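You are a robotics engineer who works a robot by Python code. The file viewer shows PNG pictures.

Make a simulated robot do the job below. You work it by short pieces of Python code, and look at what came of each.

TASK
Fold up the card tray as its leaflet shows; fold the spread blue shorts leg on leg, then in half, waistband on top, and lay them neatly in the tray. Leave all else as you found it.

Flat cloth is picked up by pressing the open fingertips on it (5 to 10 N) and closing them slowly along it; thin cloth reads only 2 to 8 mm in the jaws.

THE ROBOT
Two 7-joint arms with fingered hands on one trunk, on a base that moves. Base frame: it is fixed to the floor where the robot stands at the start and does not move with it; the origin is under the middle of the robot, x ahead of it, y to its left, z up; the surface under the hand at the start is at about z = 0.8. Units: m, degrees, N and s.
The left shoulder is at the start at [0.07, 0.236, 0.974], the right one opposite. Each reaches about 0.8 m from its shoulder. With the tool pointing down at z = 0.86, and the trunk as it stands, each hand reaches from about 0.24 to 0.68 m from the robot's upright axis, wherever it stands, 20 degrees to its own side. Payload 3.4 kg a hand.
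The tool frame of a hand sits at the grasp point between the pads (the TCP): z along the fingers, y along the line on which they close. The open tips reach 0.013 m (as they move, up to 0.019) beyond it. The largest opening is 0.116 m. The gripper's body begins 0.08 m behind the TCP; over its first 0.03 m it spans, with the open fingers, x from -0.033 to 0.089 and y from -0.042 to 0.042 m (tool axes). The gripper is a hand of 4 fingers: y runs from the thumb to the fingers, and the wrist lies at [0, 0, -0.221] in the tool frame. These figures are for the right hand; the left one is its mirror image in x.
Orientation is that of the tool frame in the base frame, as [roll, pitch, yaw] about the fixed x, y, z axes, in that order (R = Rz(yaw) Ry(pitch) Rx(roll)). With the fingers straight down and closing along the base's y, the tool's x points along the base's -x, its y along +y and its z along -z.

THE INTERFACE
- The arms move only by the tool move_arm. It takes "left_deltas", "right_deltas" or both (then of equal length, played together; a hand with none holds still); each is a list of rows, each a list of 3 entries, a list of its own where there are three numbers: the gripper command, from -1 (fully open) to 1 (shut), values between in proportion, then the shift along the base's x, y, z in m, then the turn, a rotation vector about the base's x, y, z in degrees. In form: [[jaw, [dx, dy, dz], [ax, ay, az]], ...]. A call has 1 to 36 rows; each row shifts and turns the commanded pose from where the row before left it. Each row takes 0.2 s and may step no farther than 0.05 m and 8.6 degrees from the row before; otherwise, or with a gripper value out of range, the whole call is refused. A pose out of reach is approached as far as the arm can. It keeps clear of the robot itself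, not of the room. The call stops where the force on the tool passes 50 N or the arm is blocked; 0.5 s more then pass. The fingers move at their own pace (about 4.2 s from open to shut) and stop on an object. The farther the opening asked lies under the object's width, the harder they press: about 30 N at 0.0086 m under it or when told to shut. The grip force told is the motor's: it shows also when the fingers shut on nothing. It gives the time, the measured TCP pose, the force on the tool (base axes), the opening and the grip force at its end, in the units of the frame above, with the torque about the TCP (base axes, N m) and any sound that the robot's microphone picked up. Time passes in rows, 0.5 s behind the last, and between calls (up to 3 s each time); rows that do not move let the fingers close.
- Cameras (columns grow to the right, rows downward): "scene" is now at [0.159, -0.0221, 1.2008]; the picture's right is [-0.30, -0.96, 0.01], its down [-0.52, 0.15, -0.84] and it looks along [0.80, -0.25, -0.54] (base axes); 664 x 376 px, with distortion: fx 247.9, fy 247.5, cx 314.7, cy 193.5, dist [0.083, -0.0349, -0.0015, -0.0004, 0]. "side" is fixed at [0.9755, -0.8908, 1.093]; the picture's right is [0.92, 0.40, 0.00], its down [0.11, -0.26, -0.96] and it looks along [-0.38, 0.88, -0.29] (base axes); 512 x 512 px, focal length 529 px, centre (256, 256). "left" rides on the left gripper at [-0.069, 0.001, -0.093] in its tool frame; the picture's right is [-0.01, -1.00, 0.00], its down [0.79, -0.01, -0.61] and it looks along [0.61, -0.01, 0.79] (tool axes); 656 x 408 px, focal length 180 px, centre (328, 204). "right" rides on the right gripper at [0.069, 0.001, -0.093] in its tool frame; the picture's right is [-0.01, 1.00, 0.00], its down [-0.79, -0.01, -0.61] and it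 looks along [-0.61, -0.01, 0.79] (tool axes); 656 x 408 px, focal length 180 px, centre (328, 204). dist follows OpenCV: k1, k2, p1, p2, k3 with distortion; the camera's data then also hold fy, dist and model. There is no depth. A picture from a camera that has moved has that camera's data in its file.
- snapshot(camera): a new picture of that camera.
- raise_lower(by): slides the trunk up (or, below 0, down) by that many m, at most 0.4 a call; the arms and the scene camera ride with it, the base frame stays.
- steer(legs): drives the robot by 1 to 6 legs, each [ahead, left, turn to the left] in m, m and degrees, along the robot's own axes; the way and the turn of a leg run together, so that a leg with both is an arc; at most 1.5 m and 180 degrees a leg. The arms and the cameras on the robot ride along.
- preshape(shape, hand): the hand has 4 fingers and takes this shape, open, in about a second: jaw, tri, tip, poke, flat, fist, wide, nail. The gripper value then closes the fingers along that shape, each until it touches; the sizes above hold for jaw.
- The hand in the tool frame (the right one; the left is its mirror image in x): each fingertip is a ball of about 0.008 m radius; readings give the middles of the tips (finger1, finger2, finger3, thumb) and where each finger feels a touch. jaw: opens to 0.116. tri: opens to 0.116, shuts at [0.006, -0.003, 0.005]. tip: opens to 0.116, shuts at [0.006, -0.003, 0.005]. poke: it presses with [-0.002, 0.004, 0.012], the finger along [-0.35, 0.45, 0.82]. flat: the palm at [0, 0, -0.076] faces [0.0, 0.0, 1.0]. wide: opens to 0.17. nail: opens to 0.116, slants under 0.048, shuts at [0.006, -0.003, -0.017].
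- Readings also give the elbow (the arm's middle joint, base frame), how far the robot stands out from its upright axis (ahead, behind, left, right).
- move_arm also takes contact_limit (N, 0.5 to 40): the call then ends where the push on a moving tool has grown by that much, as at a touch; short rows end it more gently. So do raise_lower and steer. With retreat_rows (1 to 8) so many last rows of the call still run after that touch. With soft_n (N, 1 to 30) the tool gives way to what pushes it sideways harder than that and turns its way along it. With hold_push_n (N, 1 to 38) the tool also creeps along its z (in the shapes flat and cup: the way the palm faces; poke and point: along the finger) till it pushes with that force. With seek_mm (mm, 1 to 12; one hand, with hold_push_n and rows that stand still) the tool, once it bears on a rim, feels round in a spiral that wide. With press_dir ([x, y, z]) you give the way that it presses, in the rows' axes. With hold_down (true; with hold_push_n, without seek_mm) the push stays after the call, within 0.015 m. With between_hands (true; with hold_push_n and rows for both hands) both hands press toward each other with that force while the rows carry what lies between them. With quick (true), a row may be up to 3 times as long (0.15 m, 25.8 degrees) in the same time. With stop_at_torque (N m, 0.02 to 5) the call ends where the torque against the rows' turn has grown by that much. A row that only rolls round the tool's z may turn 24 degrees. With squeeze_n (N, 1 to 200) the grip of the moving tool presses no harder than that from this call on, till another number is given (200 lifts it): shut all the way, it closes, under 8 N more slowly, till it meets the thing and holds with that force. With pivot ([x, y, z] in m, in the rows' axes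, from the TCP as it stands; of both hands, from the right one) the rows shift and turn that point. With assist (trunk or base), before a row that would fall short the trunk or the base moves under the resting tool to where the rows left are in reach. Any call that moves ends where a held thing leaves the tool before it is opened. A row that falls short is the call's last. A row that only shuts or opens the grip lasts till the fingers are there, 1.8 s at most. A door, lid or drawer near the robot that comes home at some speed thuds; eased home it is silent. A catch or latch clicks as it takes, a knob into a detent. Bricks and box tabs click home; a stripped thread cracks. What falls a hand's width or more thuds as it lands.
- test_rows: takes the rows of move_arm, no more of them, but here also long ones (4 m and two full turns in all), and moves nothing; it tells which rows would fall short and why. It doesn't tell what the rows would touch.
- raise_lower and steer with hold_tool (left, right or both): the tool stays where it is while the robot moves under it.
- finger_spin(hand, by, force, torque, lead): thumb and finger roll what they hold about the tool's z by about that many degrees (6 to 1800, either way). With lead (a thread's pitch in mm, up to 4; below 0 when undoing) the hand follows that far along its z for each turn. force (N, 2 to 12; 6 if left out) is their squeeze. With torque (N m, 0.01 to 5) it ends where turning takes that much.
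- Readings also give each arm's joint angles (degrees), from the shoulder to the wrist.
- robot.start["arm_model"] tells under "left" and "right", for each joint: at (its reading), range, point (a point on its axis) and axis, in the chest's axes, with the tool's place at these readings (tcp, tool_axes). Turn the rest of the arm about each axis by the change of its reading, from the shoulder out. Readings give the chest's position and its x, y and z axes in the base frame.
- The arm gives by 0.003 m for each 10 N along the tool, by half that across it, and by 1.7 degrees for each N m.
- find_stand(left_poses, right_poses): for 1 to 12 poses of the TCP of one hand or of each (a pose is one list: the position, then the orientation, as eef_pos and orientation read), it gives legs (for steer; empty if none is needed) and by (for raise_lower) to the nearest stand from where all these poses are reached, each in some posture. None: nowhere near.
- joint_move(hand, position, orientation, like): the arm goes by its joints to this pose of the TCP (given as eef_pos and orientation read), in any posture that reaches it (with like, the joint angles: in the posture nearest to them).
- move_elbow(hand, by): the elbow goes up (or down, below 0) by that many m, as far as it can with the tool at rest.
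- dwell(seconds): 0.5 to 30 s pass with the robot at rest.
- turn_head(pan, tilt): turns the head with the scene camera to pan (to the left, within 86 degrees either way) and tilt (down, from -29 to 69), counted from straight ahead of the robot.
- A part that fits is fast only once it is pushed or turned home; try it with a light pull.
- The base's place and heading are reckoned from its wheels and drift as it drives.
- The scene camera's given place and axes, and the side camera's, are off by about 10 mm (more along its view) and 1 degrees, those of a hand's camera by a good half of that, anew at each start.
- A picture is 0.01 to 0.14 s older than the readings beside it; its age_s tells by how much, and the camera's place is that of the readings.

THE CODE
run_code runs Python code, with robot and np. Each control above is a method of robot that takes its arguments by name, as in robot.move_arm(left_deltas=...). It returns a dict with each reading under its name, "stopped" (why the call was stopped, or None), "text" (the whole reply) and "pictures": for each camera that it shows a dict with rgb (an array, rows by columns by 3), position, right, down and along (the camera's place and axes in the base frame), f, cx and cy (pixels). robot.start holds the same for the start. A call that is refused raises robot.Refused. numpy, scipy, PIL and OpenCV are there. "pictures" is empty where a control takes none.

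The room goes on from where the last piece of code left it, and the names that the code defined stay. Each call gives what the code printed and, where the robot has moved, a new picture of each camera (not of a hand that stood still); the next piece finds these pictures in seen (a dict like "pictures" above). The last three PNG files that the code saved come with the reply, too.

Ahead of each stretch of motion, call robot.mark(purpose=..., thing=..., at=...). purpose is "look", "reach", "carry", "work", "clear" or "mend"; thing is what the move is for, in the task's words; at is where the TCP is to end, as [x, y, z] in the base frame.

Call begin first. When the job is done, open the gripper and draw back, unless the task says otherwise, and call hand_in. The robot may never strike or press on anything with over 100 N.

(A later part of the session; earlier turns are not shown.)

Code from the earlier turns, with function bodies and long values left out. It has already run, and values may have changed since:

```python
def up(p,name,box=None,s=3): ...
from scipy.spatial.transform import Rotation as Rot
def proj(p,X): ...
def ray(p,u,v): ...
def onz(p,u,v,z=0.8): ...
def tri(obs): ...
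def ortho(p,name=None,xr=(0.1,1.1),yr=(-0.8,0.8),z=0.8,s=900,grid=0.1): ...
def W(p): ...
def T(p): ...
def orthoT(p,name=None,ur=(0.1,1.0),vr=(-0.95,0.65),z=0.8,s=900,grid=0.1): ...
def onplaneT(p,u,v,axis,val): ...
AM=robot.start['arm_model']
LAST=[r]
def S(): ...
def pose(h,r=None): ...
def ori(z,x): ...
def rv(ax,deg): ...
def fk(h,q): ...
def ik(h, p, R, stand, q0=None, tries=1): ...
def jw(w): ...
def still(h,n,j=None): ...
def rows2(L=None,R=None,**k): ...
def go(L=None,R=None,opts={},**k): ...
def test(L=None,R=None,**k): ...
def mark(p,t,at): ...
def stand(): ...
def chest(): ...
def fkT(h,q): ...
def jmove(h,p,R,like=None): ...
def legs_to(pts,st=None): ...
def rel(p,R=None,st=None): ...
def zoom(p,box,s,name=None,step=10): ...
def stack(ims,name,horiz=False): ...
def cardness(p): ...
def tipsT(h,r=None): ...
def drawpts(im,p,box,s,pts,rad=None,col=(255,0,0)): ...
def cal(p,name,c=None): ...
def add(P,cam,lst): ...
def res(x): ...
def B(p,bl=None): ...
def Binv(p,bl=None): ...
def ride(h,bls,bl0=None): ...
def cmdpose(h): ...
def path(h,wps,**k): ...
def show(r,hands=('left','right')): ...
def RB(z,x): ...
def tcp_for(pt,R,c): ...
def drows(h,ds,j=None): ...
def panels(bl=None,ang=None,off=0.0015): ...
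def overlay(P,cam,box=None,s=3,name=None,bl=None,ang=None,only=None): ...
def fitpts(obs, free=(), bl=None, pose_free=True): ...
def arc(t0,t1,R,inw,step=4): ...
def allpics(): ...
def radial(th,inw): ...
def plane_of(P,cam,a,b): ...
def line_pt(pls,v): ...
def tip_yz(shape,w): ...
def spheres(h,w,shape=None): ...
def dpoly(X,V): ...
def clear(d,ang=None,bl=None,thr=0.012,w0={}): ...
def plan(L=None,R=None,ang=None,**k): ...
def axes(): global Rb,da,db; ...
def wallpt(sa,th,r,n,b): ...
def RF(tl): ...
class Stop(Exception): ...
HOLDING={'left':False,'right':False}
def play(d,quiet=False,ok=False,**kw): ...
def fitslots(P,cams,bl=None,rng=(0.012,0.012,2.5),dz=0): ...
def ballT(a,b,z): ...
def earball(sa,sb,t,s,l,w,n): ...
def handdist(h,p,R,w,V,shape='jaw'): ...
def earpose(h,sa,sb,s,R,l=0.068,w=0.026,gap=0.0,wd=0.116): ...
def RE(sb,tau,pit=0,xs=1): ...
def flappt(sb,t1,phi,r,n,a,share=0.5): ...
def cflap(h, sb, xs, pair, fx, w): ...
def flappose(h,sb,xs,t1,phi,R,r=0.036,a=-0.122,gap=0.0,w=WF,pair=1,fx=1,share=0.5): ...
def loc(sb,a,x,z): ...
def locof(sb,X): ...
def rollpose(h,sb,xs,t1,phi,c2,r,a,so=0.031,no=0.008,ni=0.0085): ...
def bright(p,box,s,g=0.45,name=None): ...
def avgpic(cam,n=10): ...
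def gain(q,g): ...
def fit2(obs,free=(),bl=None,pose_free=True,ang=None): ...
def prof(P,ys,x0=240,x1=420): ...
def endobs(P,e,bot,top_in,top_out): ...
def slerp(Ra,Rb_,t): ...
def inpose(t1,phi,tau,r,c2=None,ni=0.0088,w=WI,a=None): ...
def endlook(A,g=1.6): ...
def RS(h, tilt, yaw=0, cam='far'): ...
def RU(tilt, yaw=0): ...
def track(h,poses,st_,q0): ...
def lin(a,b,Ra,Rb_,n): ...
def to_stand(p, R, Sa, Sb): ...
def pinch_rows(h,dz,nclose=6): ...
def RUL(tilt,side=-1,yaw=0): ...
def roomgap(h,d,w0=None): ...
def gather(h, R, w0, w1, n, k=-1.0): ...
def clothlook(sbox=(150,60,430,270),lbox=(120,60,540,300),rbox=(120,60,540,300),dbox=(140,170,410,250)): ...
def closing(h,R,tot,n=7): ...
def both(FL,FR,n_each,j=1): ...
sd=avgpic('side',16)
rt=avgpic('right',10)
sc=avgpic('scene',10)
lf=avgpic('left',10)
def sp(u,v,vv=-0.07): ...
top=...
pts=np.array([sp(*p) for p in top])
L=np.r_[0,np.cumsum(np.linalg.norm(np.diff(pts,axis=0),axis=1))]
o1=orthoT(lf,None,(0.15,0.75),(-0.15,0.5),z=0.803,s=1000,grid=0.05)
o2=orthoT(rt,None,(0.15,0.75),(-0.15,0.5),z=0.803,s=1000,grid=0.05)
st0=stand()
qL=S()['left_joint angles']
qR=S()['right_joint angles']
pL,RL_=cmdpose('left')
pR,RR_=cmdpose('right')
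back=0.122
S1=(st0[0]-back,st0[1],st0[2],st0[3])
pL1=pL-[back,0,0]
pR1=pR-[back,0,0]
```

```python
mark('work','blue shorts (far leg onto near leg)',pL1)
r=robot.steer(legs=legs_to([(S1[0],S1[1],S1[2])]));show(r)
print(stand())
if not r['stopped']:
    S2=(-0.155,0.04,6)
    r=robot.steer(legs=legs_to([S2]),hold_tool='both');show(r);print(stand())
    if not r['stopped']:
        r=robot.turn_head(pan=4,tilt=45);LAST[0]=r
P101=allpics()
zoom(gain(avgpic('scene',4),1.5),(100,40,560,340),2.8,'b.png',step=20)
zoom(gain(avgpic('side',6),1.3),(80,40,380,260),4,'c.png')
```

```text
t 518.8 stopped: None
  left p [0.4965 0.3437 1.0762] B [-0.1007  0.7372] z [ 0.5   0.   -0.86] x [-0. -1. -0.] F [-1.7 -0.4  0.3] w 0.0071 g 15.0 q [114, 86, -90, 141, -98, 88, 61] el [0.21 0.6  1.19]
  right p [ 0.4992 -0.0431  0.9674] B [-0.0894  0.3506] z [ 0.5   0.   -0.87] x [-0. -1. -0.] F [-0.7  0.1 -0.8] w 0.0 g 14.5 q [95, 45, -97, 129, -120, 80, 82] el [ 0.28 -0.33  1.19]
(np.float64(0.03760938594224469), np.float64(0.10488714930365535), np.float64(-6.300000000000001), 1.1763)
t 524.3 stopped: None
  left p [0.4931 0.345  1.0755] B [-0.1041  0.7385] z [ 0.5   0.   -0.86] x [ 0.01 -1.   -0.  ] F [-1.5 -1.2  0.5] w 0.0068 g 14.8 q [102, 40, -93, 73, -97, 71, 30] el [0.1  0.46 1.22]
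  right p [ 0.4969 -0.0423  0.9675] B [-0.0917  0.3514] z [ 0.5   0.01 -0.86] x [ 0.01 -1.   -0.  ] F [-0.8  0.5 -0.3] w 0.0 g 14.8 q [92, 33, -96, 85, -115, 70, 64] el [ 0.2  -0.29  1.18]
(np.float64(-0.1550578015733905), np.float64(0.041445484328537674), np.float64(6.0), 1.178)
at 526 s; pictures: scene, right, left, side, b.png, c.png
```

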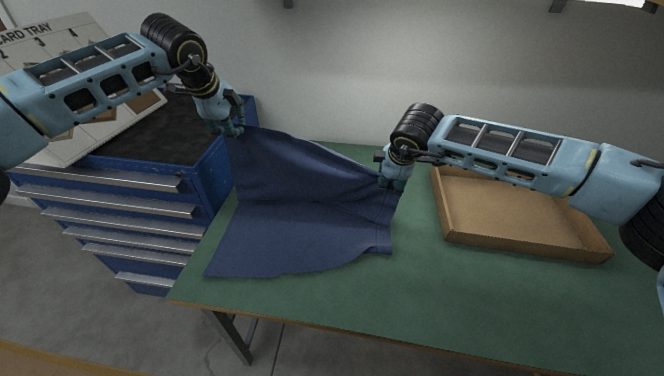

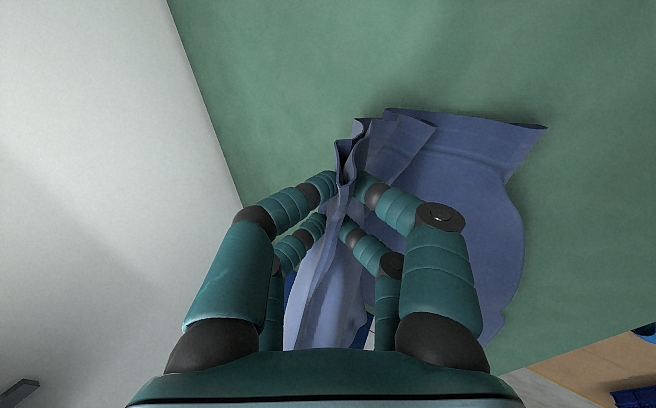

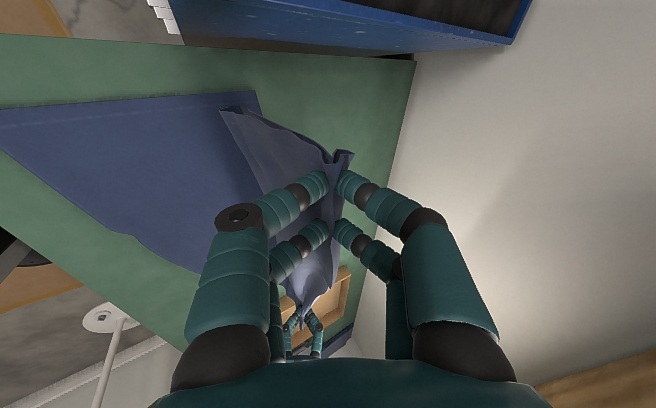

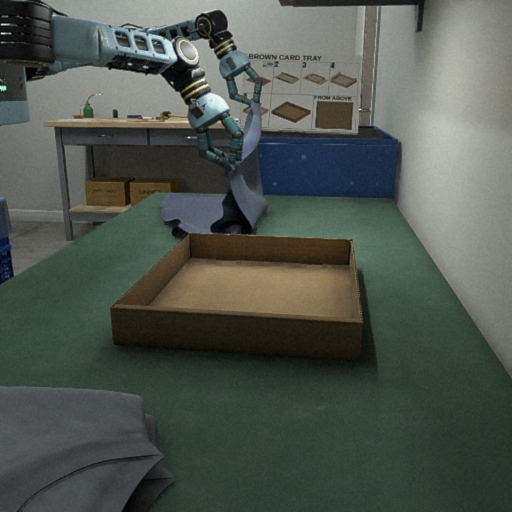

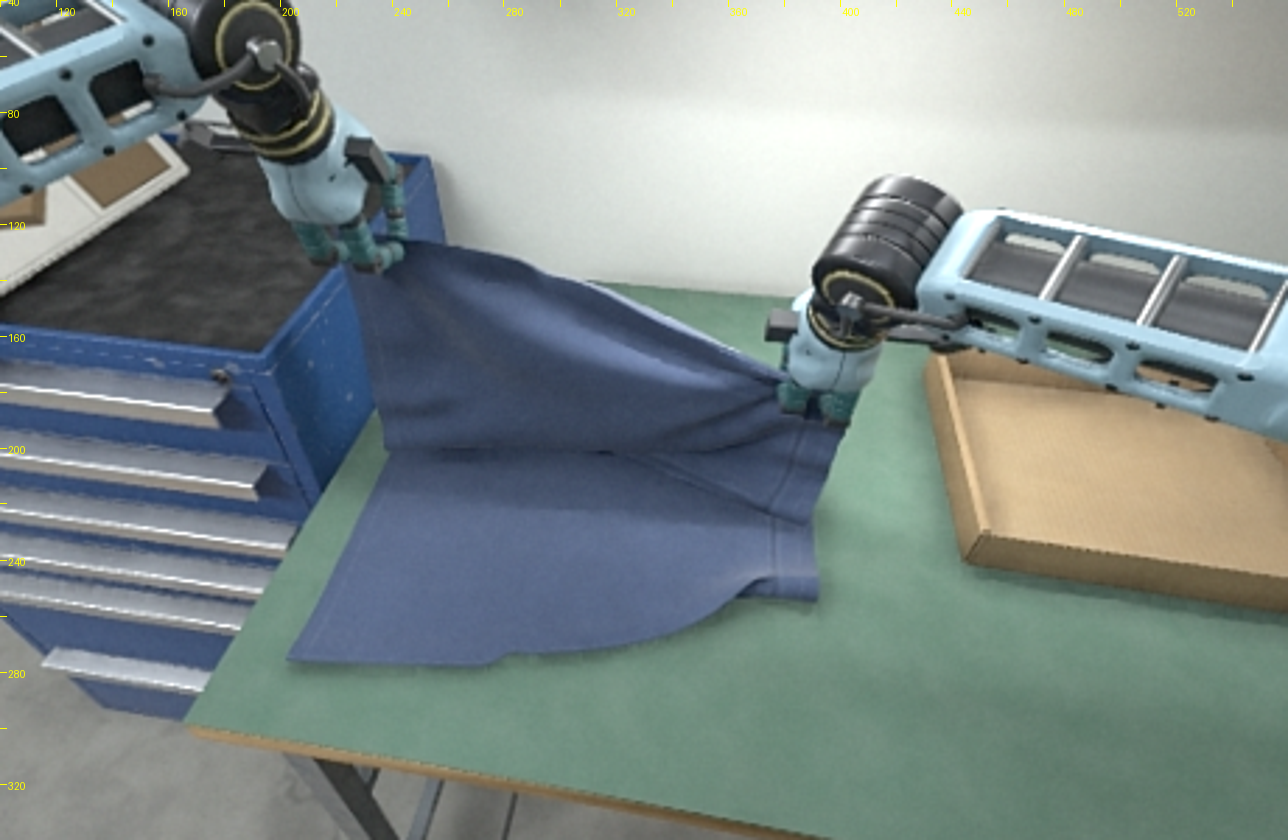

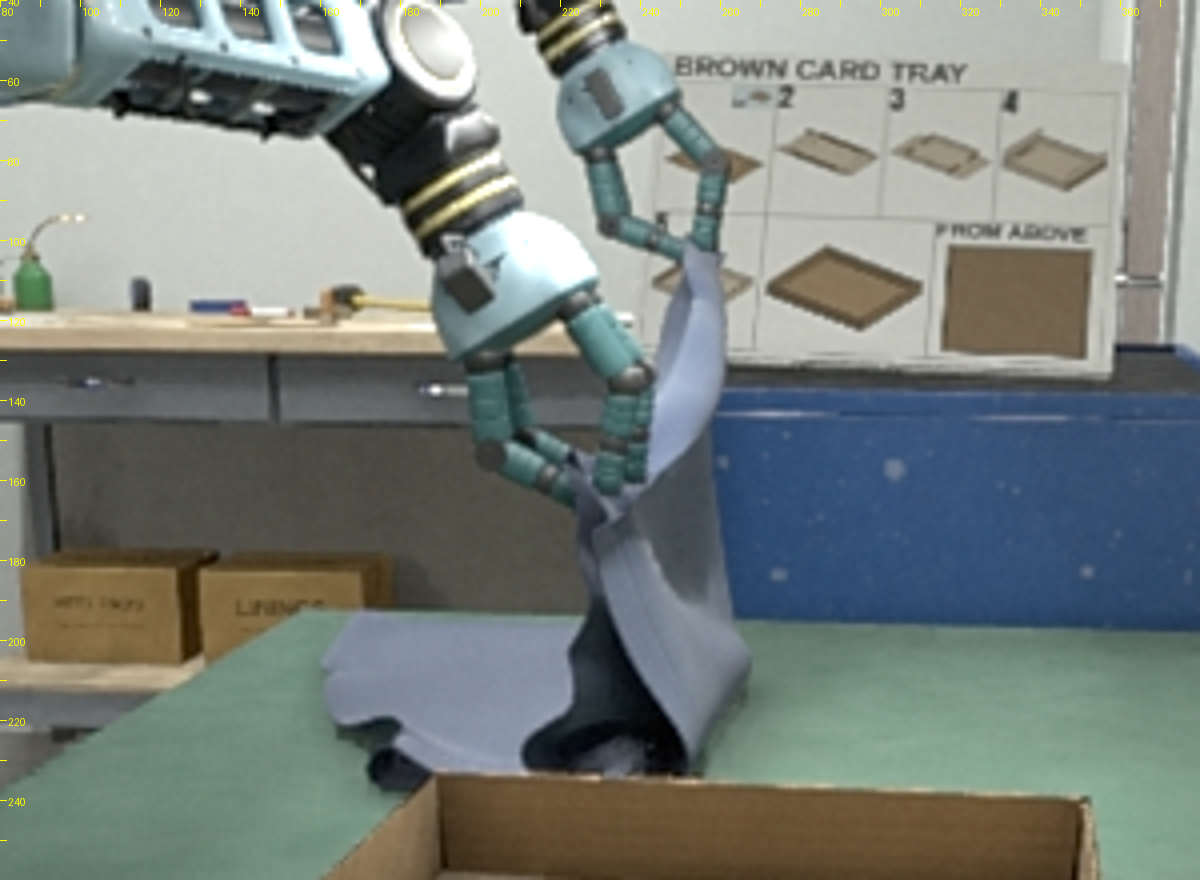

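```python
sd=avgpic('side',12);rt=avgpic('right',8);sc=avgpic('scene',10);lf=avgpic('left',8)
o1=orthoT(gain(lf,1.6),None,(0.15,0.62),(-0.15,0.47),z=0.803,s=1100,grid=0.05);o2=orthoT(gain(sc,1.8),None,(0.15,0.62),(-0.15,0.47),z=0.803,s=1100,grid=0.05);o3=orthoT(gain(rt,1.4),None,(0.15,0.62),(-0.15,0.47),z=0.803,s=1100,grid=0.05)
stack([o1,o2],'a.png',True)
zoom(gain(rt,1.5),(320,90,580,260),5,'b.png',step=10)
zoom(gain(sd,1.6),(155,150,285,245),9,'c.png',step=5)
```

```text
at 526 s; pictures: a.png, b.png, c.png
```

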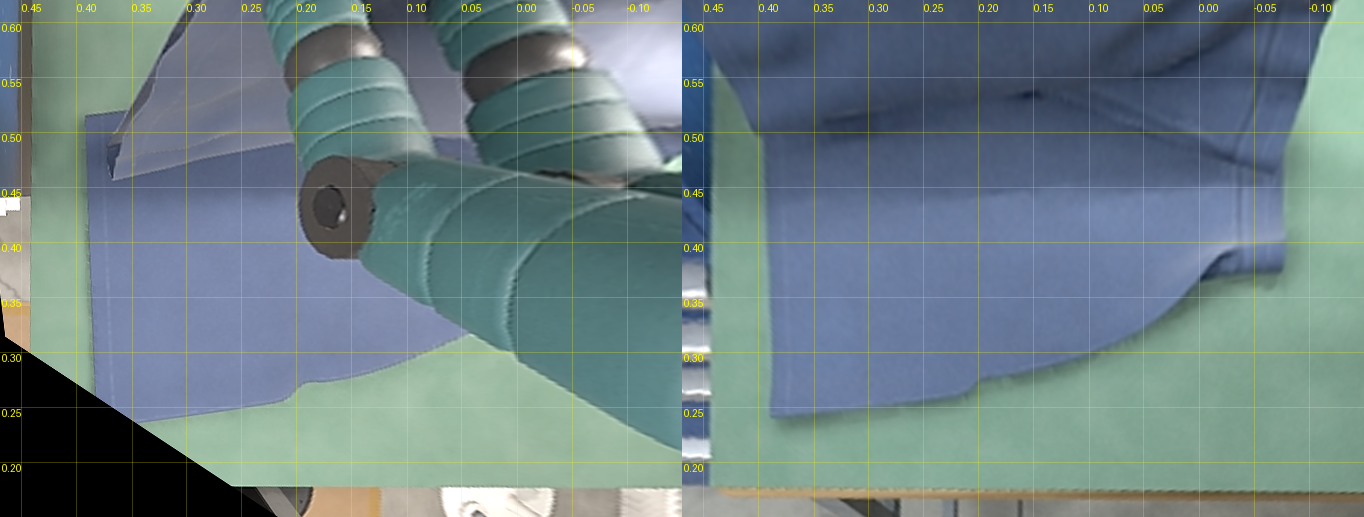

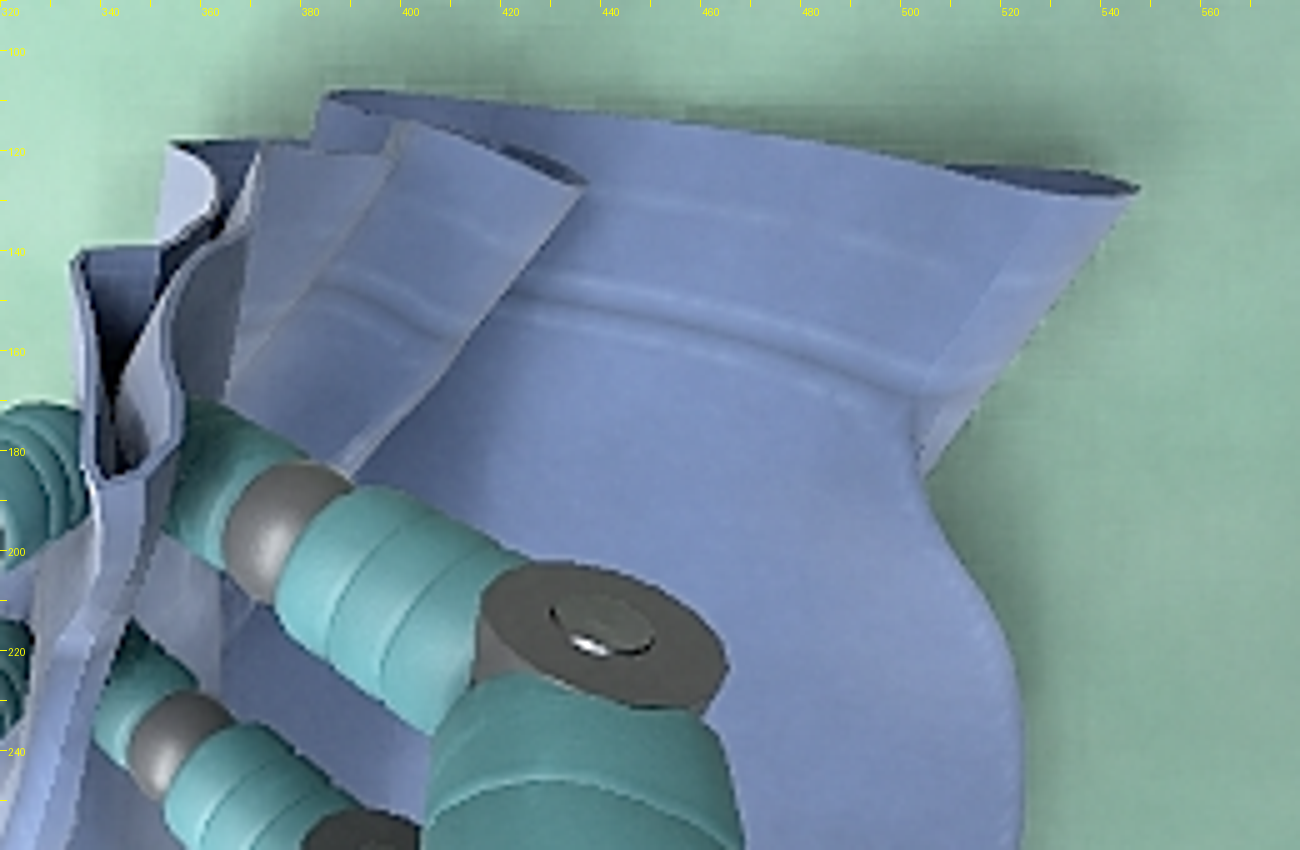

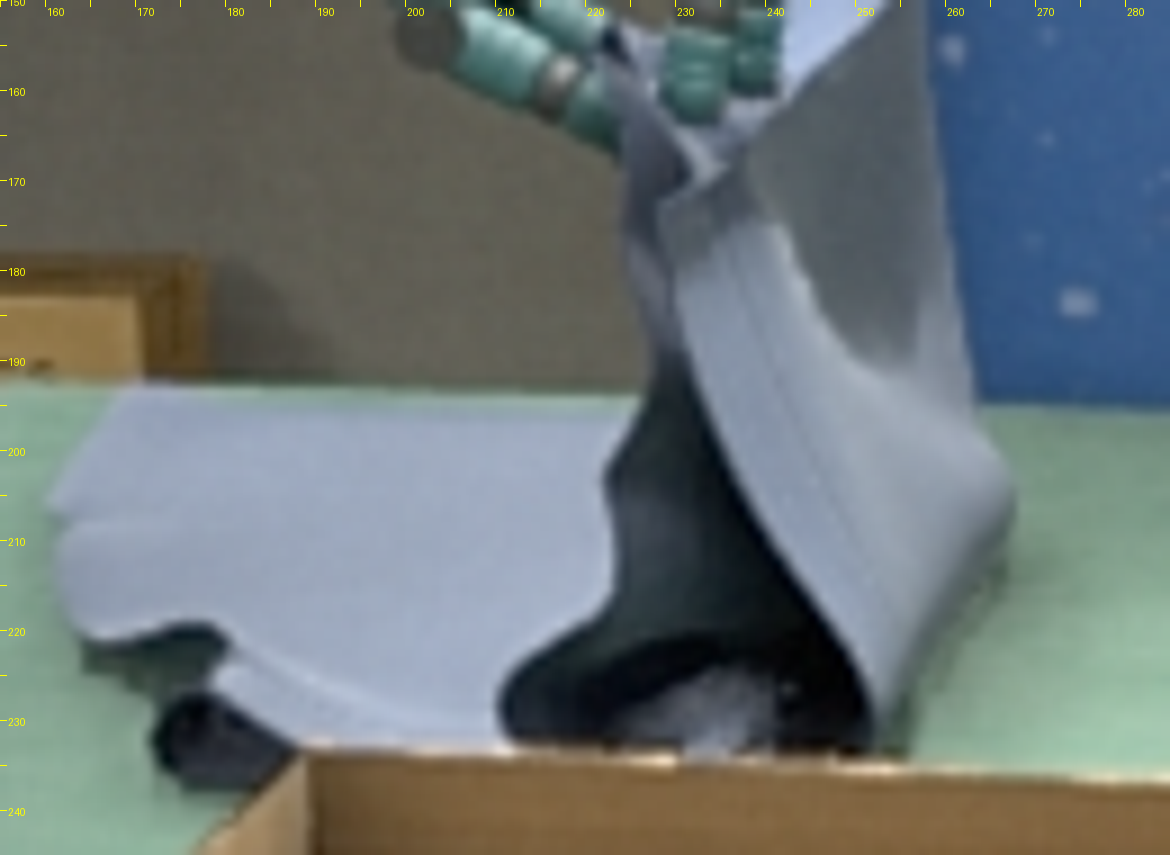

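```python
stack([zoom(gain(lf,2.0),(190,70,370,200),6,step=10),zoom(gain(sc,2.2),(210,120,330,215),8,step=5)],'a.png')
print(T(tri([(sc,237.5,199.5),(lf,220,111)])[0]),tri([(sc,237.5,199.5),(lf,220,111)])[1])
print(T(tri([(sc,392,253.5),(rt,548,128),(sd,172,232)])[0]),tri([(sc,392,253.5),(rt,548,128),(sd,172,232)])[1])
print(onplaneT(sc,203,275.5,2,0.803),onplaneT(lf,256,91,2,0.803))
```

```text
[0.4562 0.374  0.8539] [array([-0.1,  0.1]), array([0.2, 0.2])]
[ 0.3679 -0.074   0.815 ] [array([-0.1,  0.2]), array([-0.7, -0.5]), array([-0.1, -0.3])]
[0.2405 0.3859 0.803 ] [0.5176 0.3912 0.803 ]
at 526 s; pictures: a.png
```

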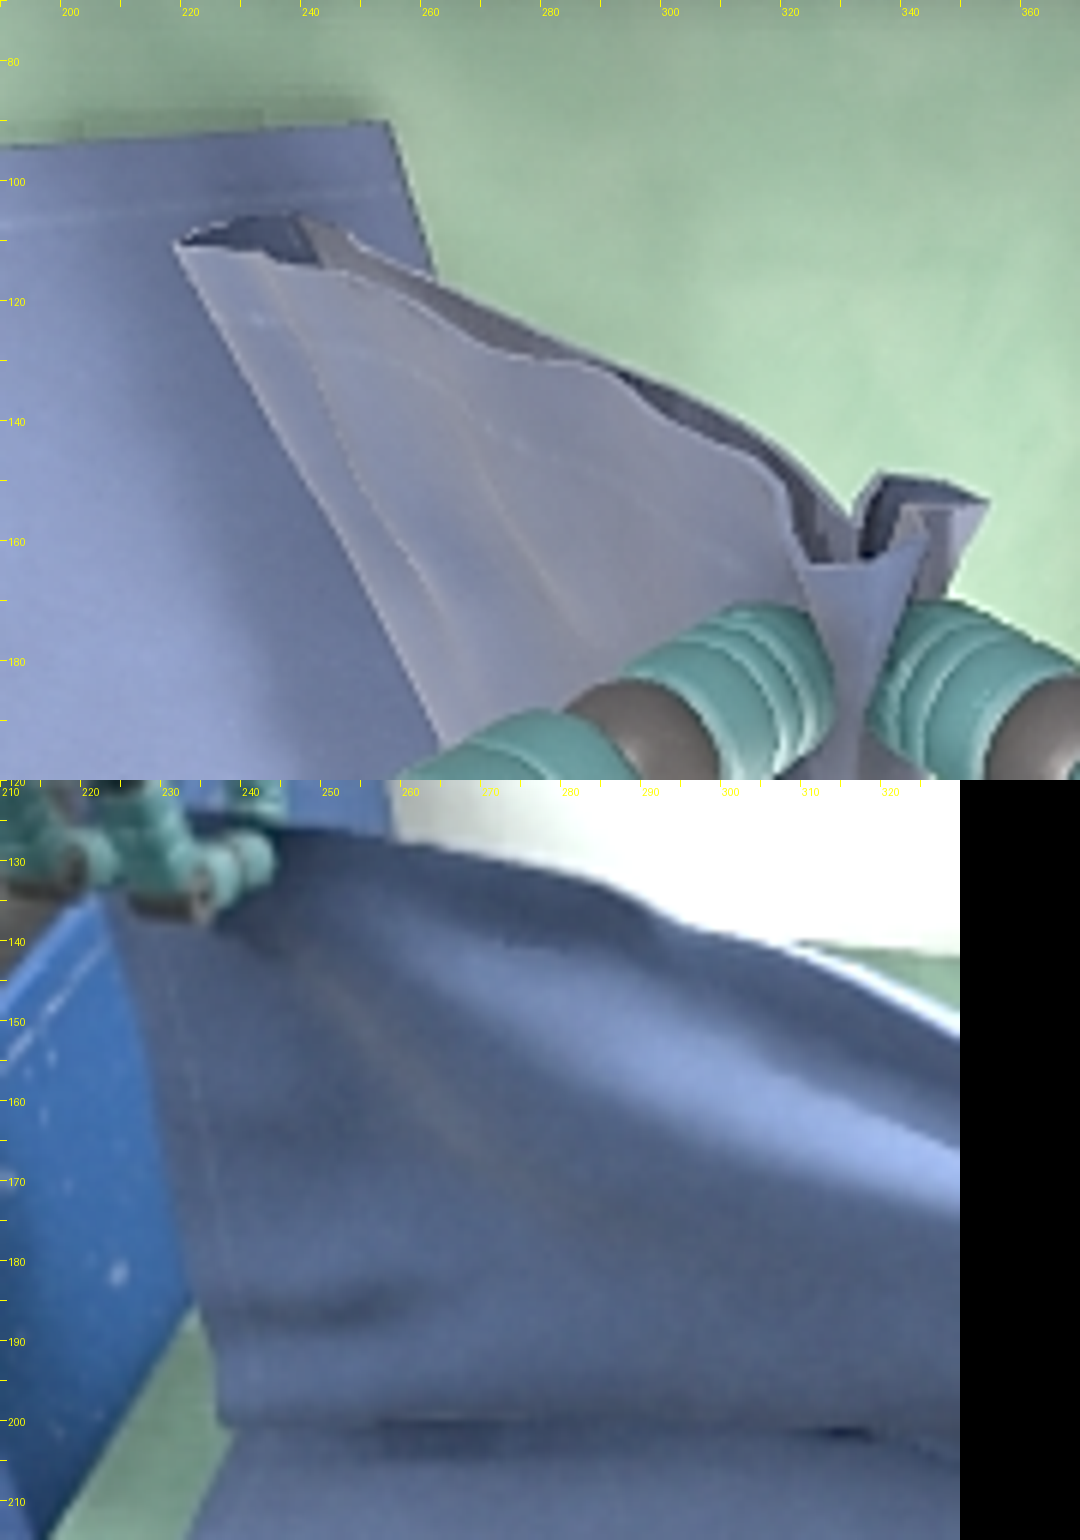

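```python
GL=[([0.523,0.348,1.024],RU(30,0)),([0.47,0.349,0.993],RU(30,0)),([0.402,0.349,0.938],RU(30,2)),([0.345,0.348,0.888],RU(30,3)),([0.317,0.346,0.862],RU(30,4))]
GR=[([0.485,-0.041,0.957],RU(30,0)),([0.458,-0.039,0.935],RU(29,2)),([0.428,-0.038,0.895],RU(28,4)),([0.412,-0.037,0.86],RU(26,5)),([0.408,-0.037,0.836],RU(25,6))]
d=both(GL,GR,[4,3,4,4,3])
print([round(np.linalg.norm(np.array(a[0])-b[0]),3) for a,b in zip(GL,GR)])
print(robot.test_rows(**d)['text'].split('\n')[0],roomgap('left',d),roomgap('right',d))
g=roomgap('left',d)
assert g[1]>0.012
mark('work','blue shorts (far leg onto near leg)',GR[-1][0])
r=play(d)
P102=allpics()
zoom(gain(avgpic('scene',4),1.6),(160,120,460,320),4,'b.png',step=20)
zoom(gain(avgpic('side',6),1.4),(120,130,300,250),7,'c.png')
```

```text
[np.float64(0.397), np.float64(0.392), np.float64(0.39), np.float64(0.392), np.float64(0.395)]
every row is in reach [0.335 0.047 0.047] [0.364 0.428 0.021]
t 531.4 stopped: None
  left p [0.3166 0.3464 0.8607] B [-0.2806  0.736 ] z [ 0.5   0.03 -0.87] x [ 0.07 -1.    0.  ] F [-1.5 -0.2  1.2] w 0.0071 g 15.1 q [83, 67, -106, 120, -133, 56, 66] el [-0.01  0.54  1.15]
  right p [ 0.4085 -0.0367  0.8357] B [-0.1802  0.355 ] z [ 0.42  0.05 -0.91] x [ 0.1  -0.99 -0.  ] F [-0.6 -0.8  0. ] w 0.0 g 14.8 q [81, 38, -104, 98, -126, 63, 73] el [ 0.18 -0.31  1.13]
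at 531 s; pictures: scene, right, left, side, b.png, c.png
```

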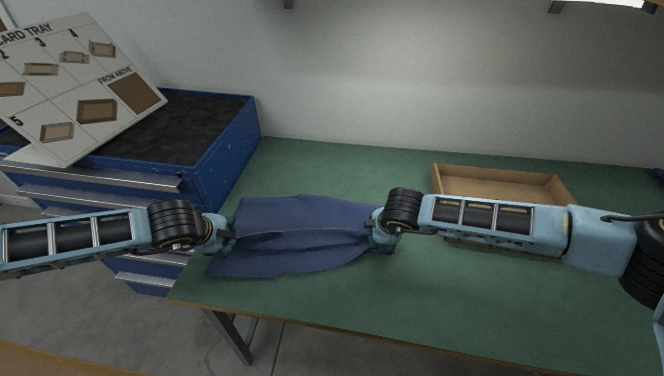

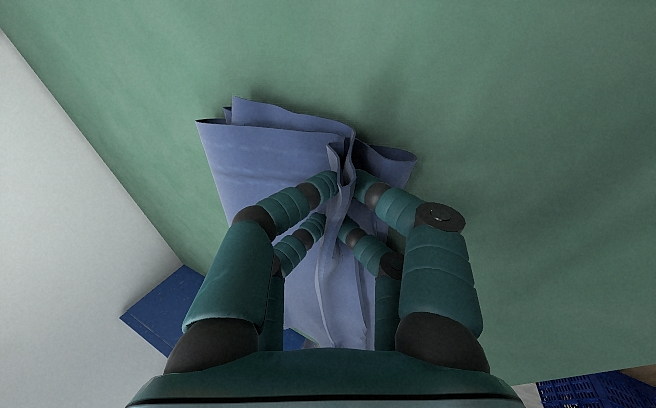

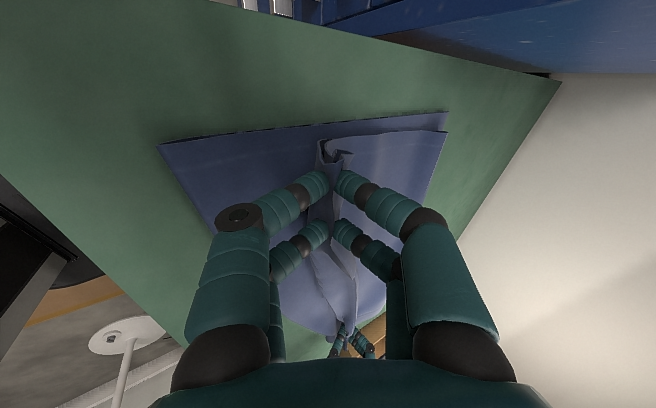

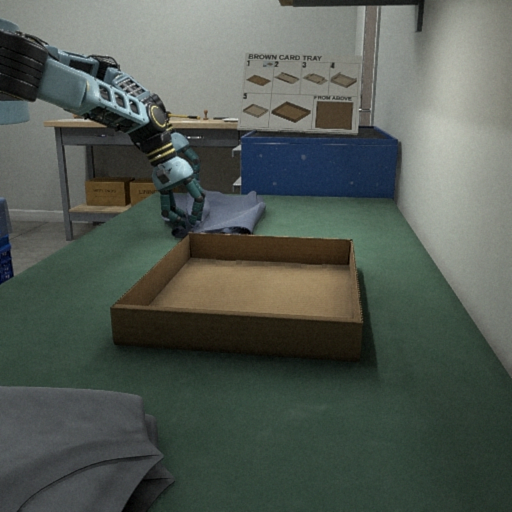

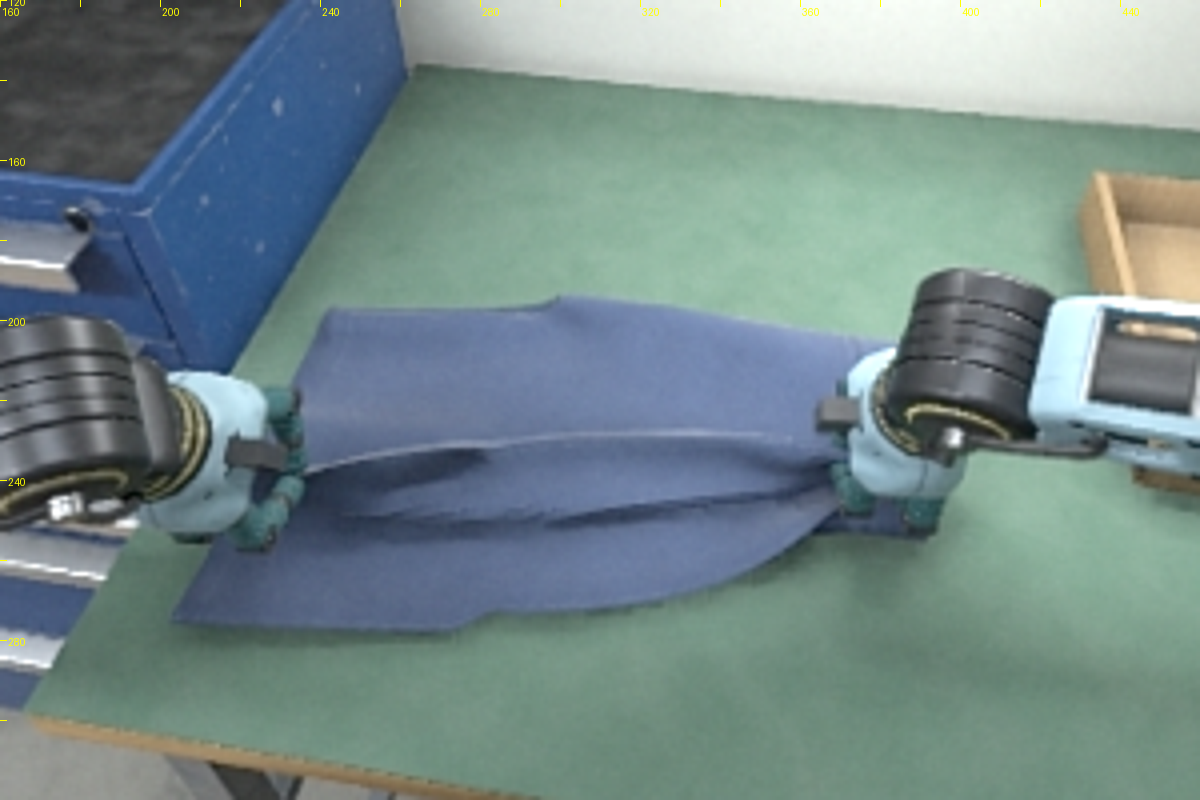

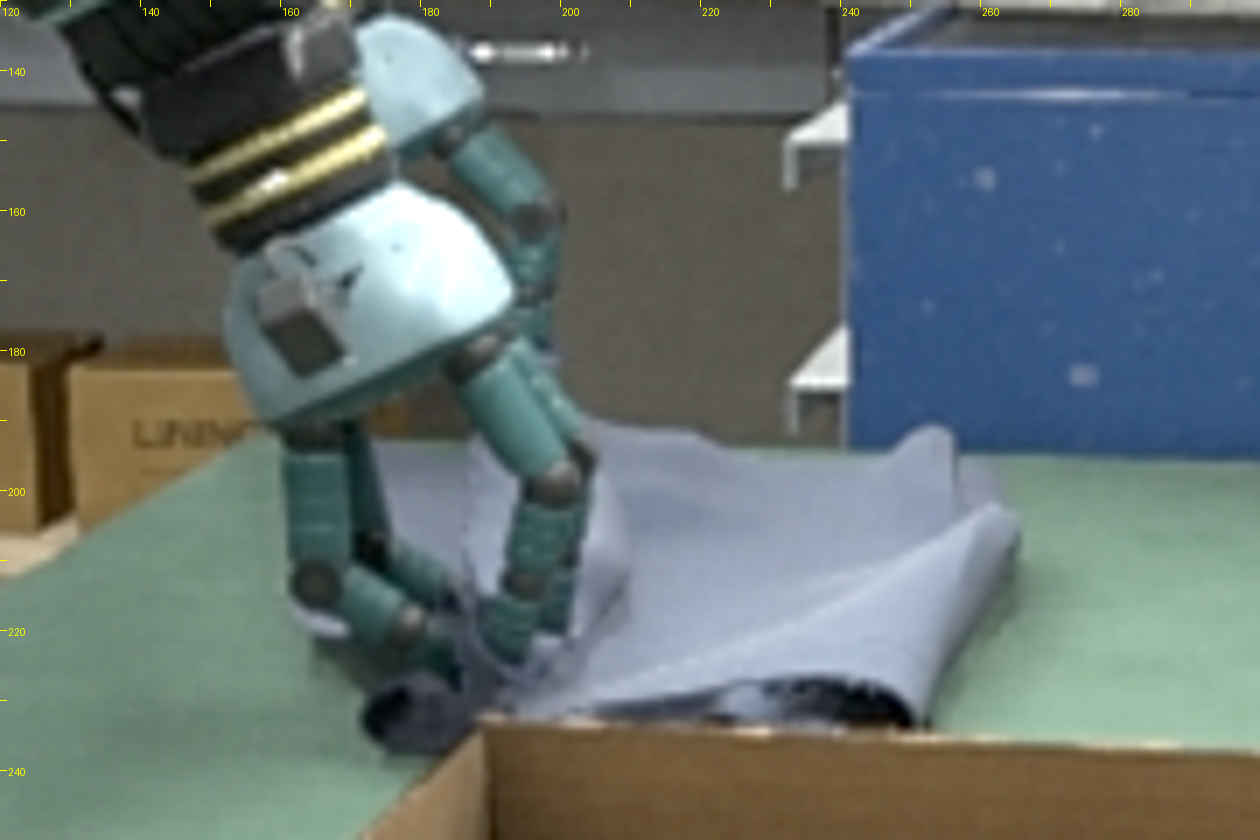

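```python
mark('work','blue shorts (smooth the waist corner down)',[0.368,-0.037,0.82])
rows=still('right',8,1)+[[1,W([-0.005,0,0]).tolist(),[0,0,0]] for _ in range(8)]+still('right',1,1)
r=play({'right_deltas':rows},hold_push_n=4.5,press_dir=[0,0,-1],ok=True)
P103=allpics()
zoom(gain(avgpic('right',4),1.5),(170,70,480,260),4,'b.png',step=20)
zoom(gain(avgpic('side',6),1.4),(120,150,300,250),7,'c.png')
```

```text
t 535.1 stopped: None
  right p [ 0.3688 -0.0364  0.8233] B [-0.22    0.3544] z [ 0.42  0.05 -0.9 ] x [ 0.1  -0.99 -0.  ] F [1.8 0.7 2.3] w 0.0 g 15.2 q [79, 40, -105, 107, -132, 65, 80] el [ 0.18 -0.32  1.12]
at 535 s; pictures: scene, right, side, b.png, c.png
```

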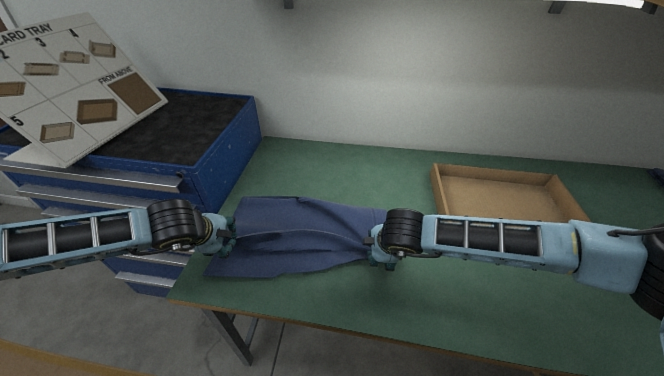

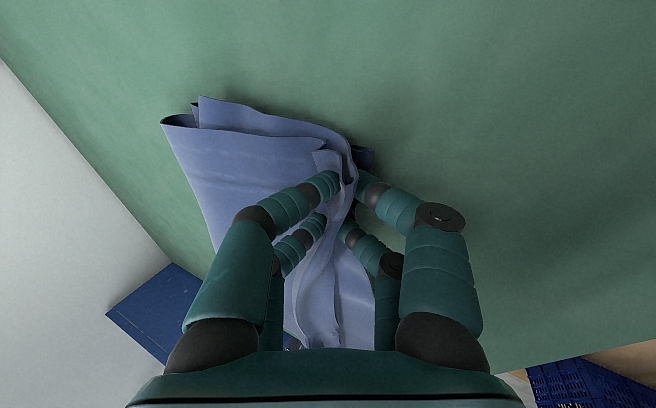

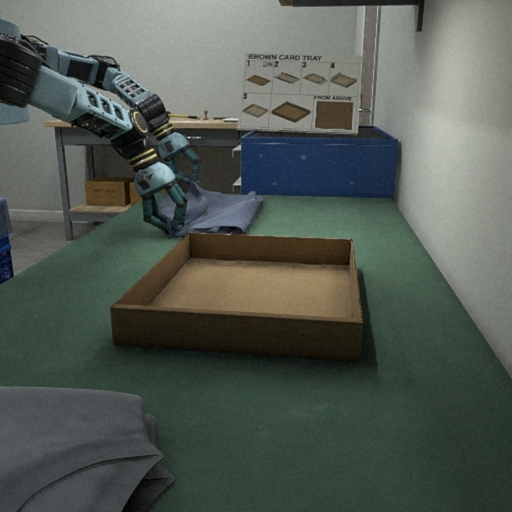

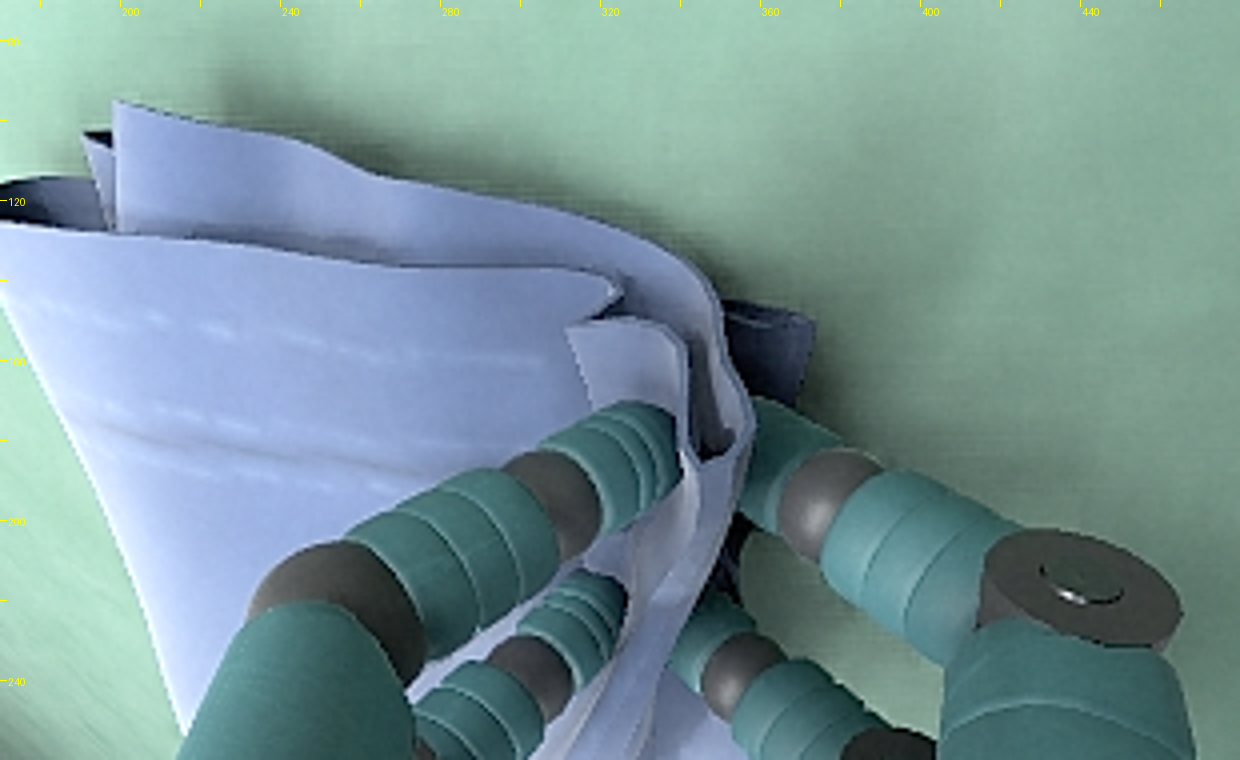

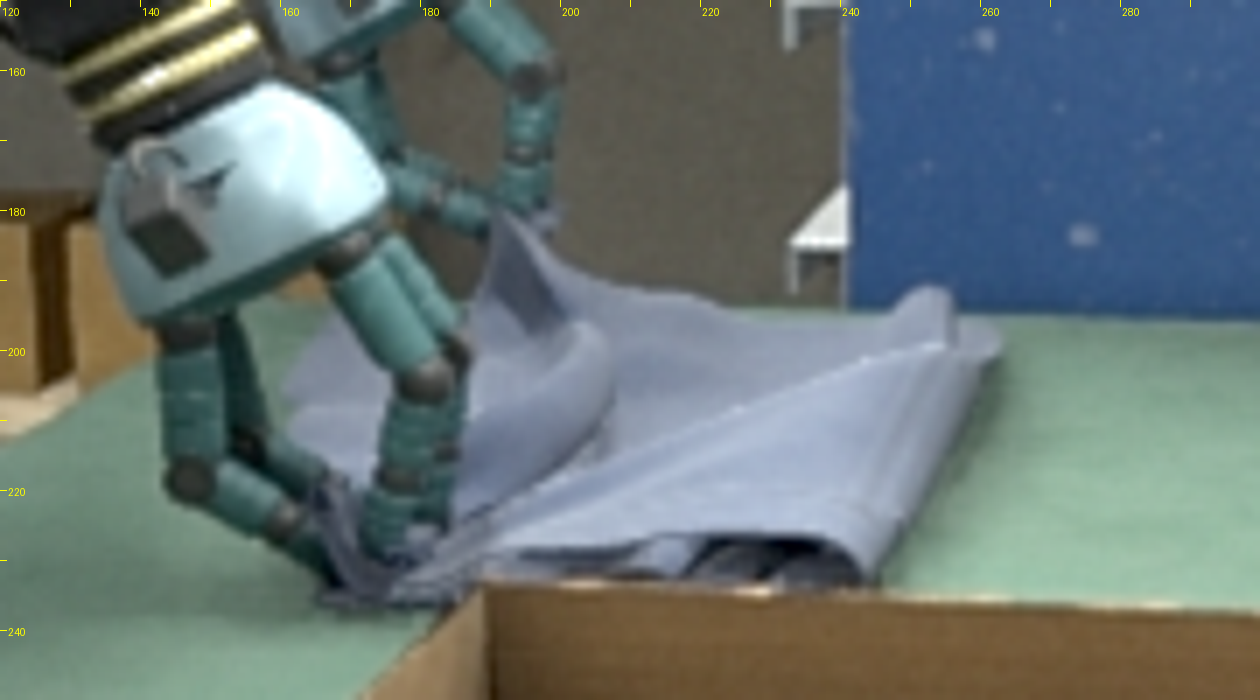

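```python
sd=avgpic('side',12);rt=avgpic('right',8);sc=avgpic('scene',10);lf=avgpic('left',8)
stack([zoom(gain(sc,2.0),(190,180,400,290),6,step=10),zoom(gain(lf,2.0),(240,90,470,360),2.6,step=10)],'a.png')
print('inner corner',T(tri([(sc,243,197.5),(lf,446,132),(sd,254,191)])[0]),tri([(sc,243,197.5),(lf,446,132),(sd,254,191)])[1])
for vv in(0.1,0.15,0.2): print(vv,onplaneT(sd,207,202,1,vv))
for z in (0.83,0.85,0.87): print(z,onplaneT(sc,300,231,2,z))
```

```text
inner corner [0.4889 0.3757 0.8253] [array([0.2, 1. ]), array([ 3. , -0.4]), array([0.2, 0. ])]
0.1 [0.408  0.1    0.8455]
0.15 [0.3973 0.15   0.8354]
0.2 [0.3866 0.2    0.8252]
0.83 [0.3894 0.1735 0.83  ]
0.85 [0.3747 0.1695 0.85  ]
0.87 [0.3601 0.1655 0.87  ]
at 535 s; pictures: a.png
```

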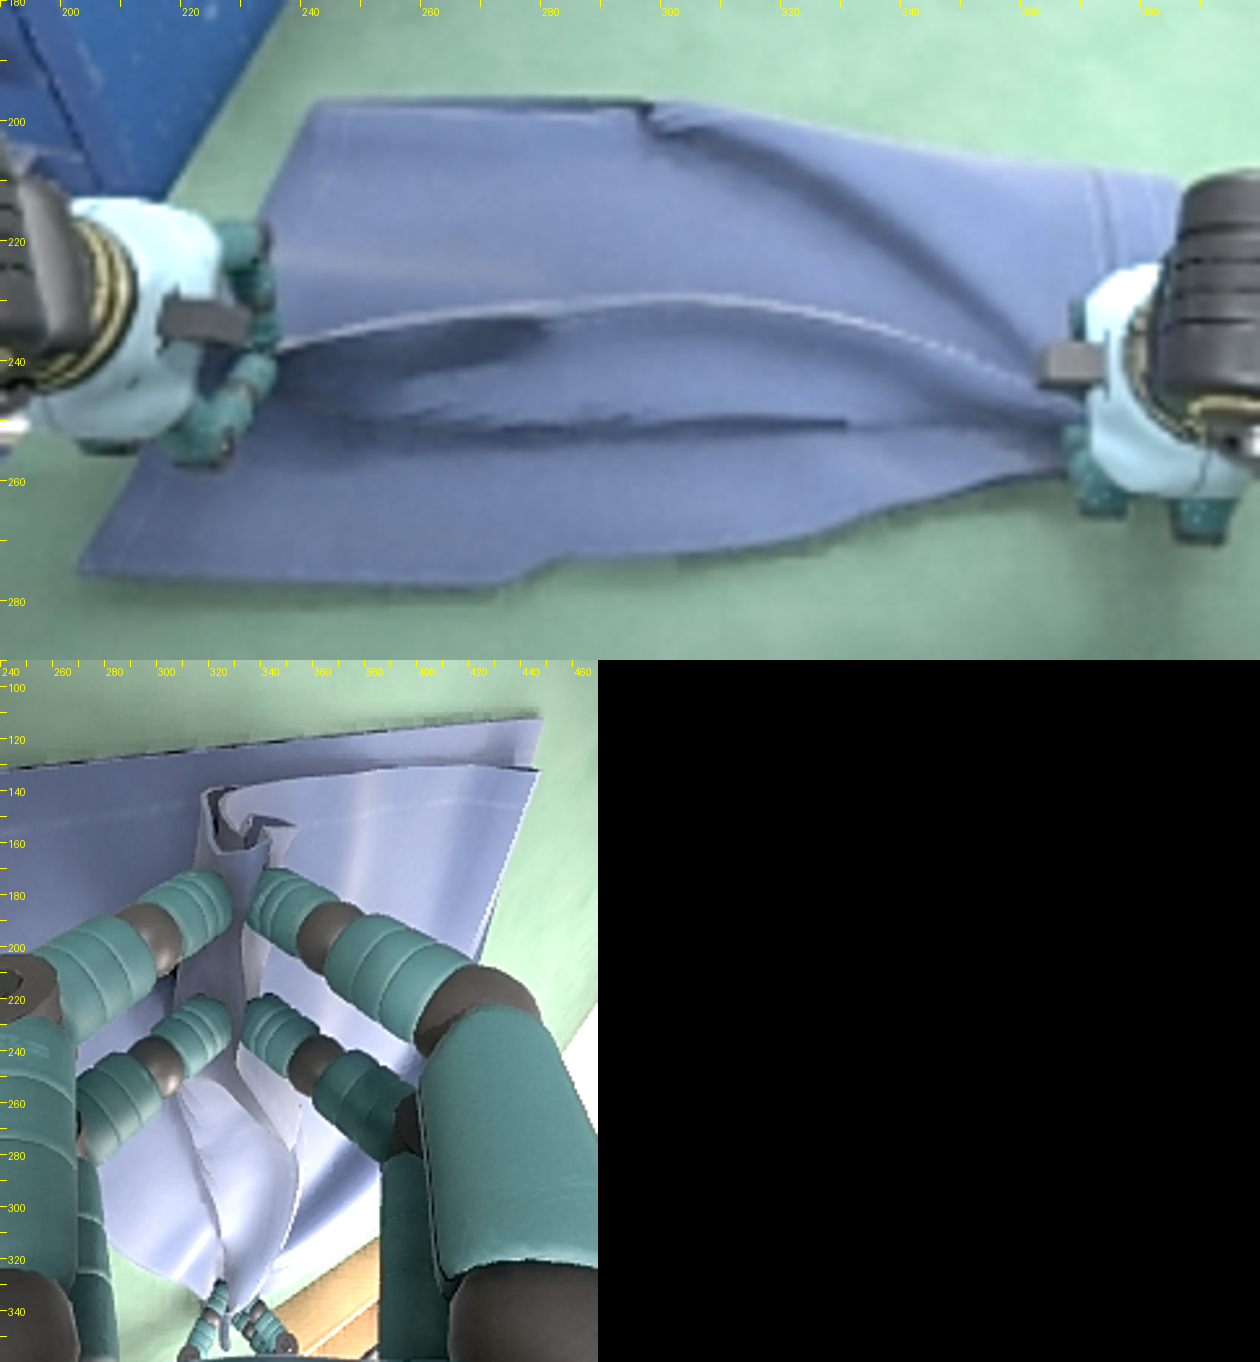

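```python
print(np.round(AM['left']['range']).tolist(),np.round(AM['right']['range']).tolist())
pL,RL_=cmdpose('left')
rowsL=both([([0.288,0.353,0.833],RU(26,4))],[(cmdpose('right'))],[4])['left_deltas']
j5=jw(0.045)
p0=np.array([0.288,0.353,0.833])
# open while drawing a little toward me, righting the hand
def seg(p,R,q,Rq,n,j):
    dr=np.degrees(Rot.from_matrix(Rq@R.T).as_rotvec());return [[j,W((np.array(q)-p)/n).tolist(),W(dr/n).tolist()] for _ in range(n)]
rel1=seg(p0,RU(26,4),[0.268,0.353,0.836],RU(16,4),8,j5)+seg(np.array([0.268,0.353,0.836]),RU(16,4),[0.235,0.353,0.845],RU(12,4),3,j5)+seg(np.array([0.235,0.353,0.845]),RU(12,4),[0.235,0.335,0.895],RU(10,4),3,j5)
d={'left_deltas':rowsL+rel1}
print(robot.test_rows(**d)['text'].split('\n')[0],roomgap('left',d))
print(track('left',lin([0.235,0.335,0.895],[0.43,0.17,0.88],RU(10,4),RU(0,4),5)+lin([0.43,0.17,0.826],[0.25,0.17,0.826],RU(0,4),RU(0,4),5),stand(),S()['left_joint angles']))
```

```text
[[-66.0, 170.0], [-23.0, 147.0], [-147.0, 147.0], [2.0, 144.0], [-164.0, 164.0], [-115.0, 115.0], [-172.0, 172.0]] [[-66.0, 170.0], [-23.0, 147.0], [-147.0, 147.0], [2.0, 144.0], [-164.0, 164.0], [-115.0, 115.0], [-172.0, 172.0]]
every row is in reach [0.546 0.084 0.015]
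(np.float64(0.0), 18, [80, 32, -103, 105, -103, 75, 73], array([0.12, 0.43, 1.13]))
at 535 s; pictures: scene, side
```

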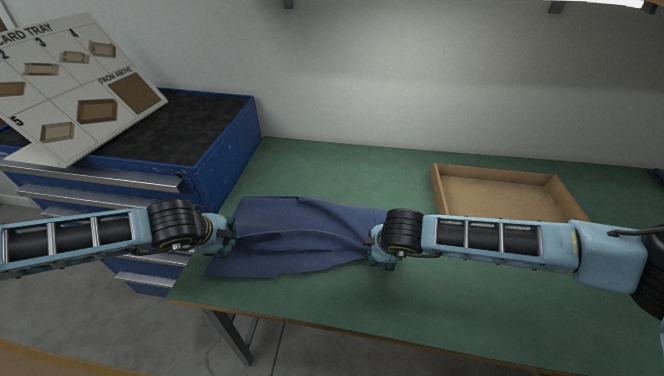

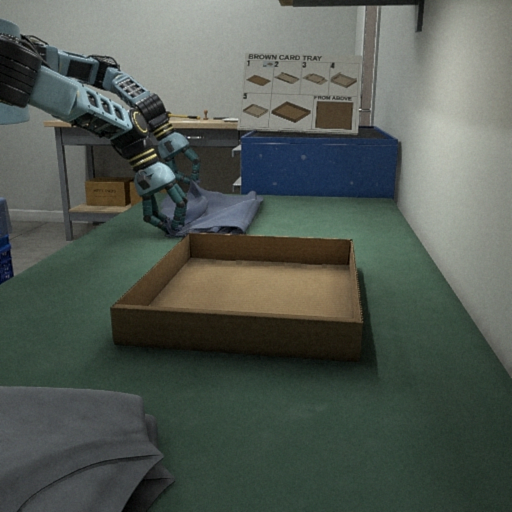

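```python
mark('work','blue shorts (far hem corner onto near one)',p0)
r=play({'left_deltas':rowsL},quiet=True)
HOLDING['left']=False
mark('clear','blue shorts (hem corner)',[0.235,0.335,0.895])
r=play({'left_deltas':rel1})
P104=allpics()
sd=avgpic('side',8);sc=avgpic('scene',8);lf=avgpic('left',6)
zoom(gain(sc,2.0),(180,170,410,300),5.5,'b.png',step=10)
zoom(gain(sd,1.4),(120,150,300,250),7,'c.png')
```

```text
t 539.9 stopped: None
  left p [0.2348 0.3355 0.8959] B [-0.3622  0.7233] z [ 0.17  0.02 -0.98] x [ 0.07 -1.   -0.  ] F [-0.6 -0.1  0.8] w 0.0456 g 0.1 q [92, 71, -104, 126, -106, 74, 56] el [-0.02  0.54  1.17]
at 540 s; pictures: scene, left, side, b.png, c.png
```

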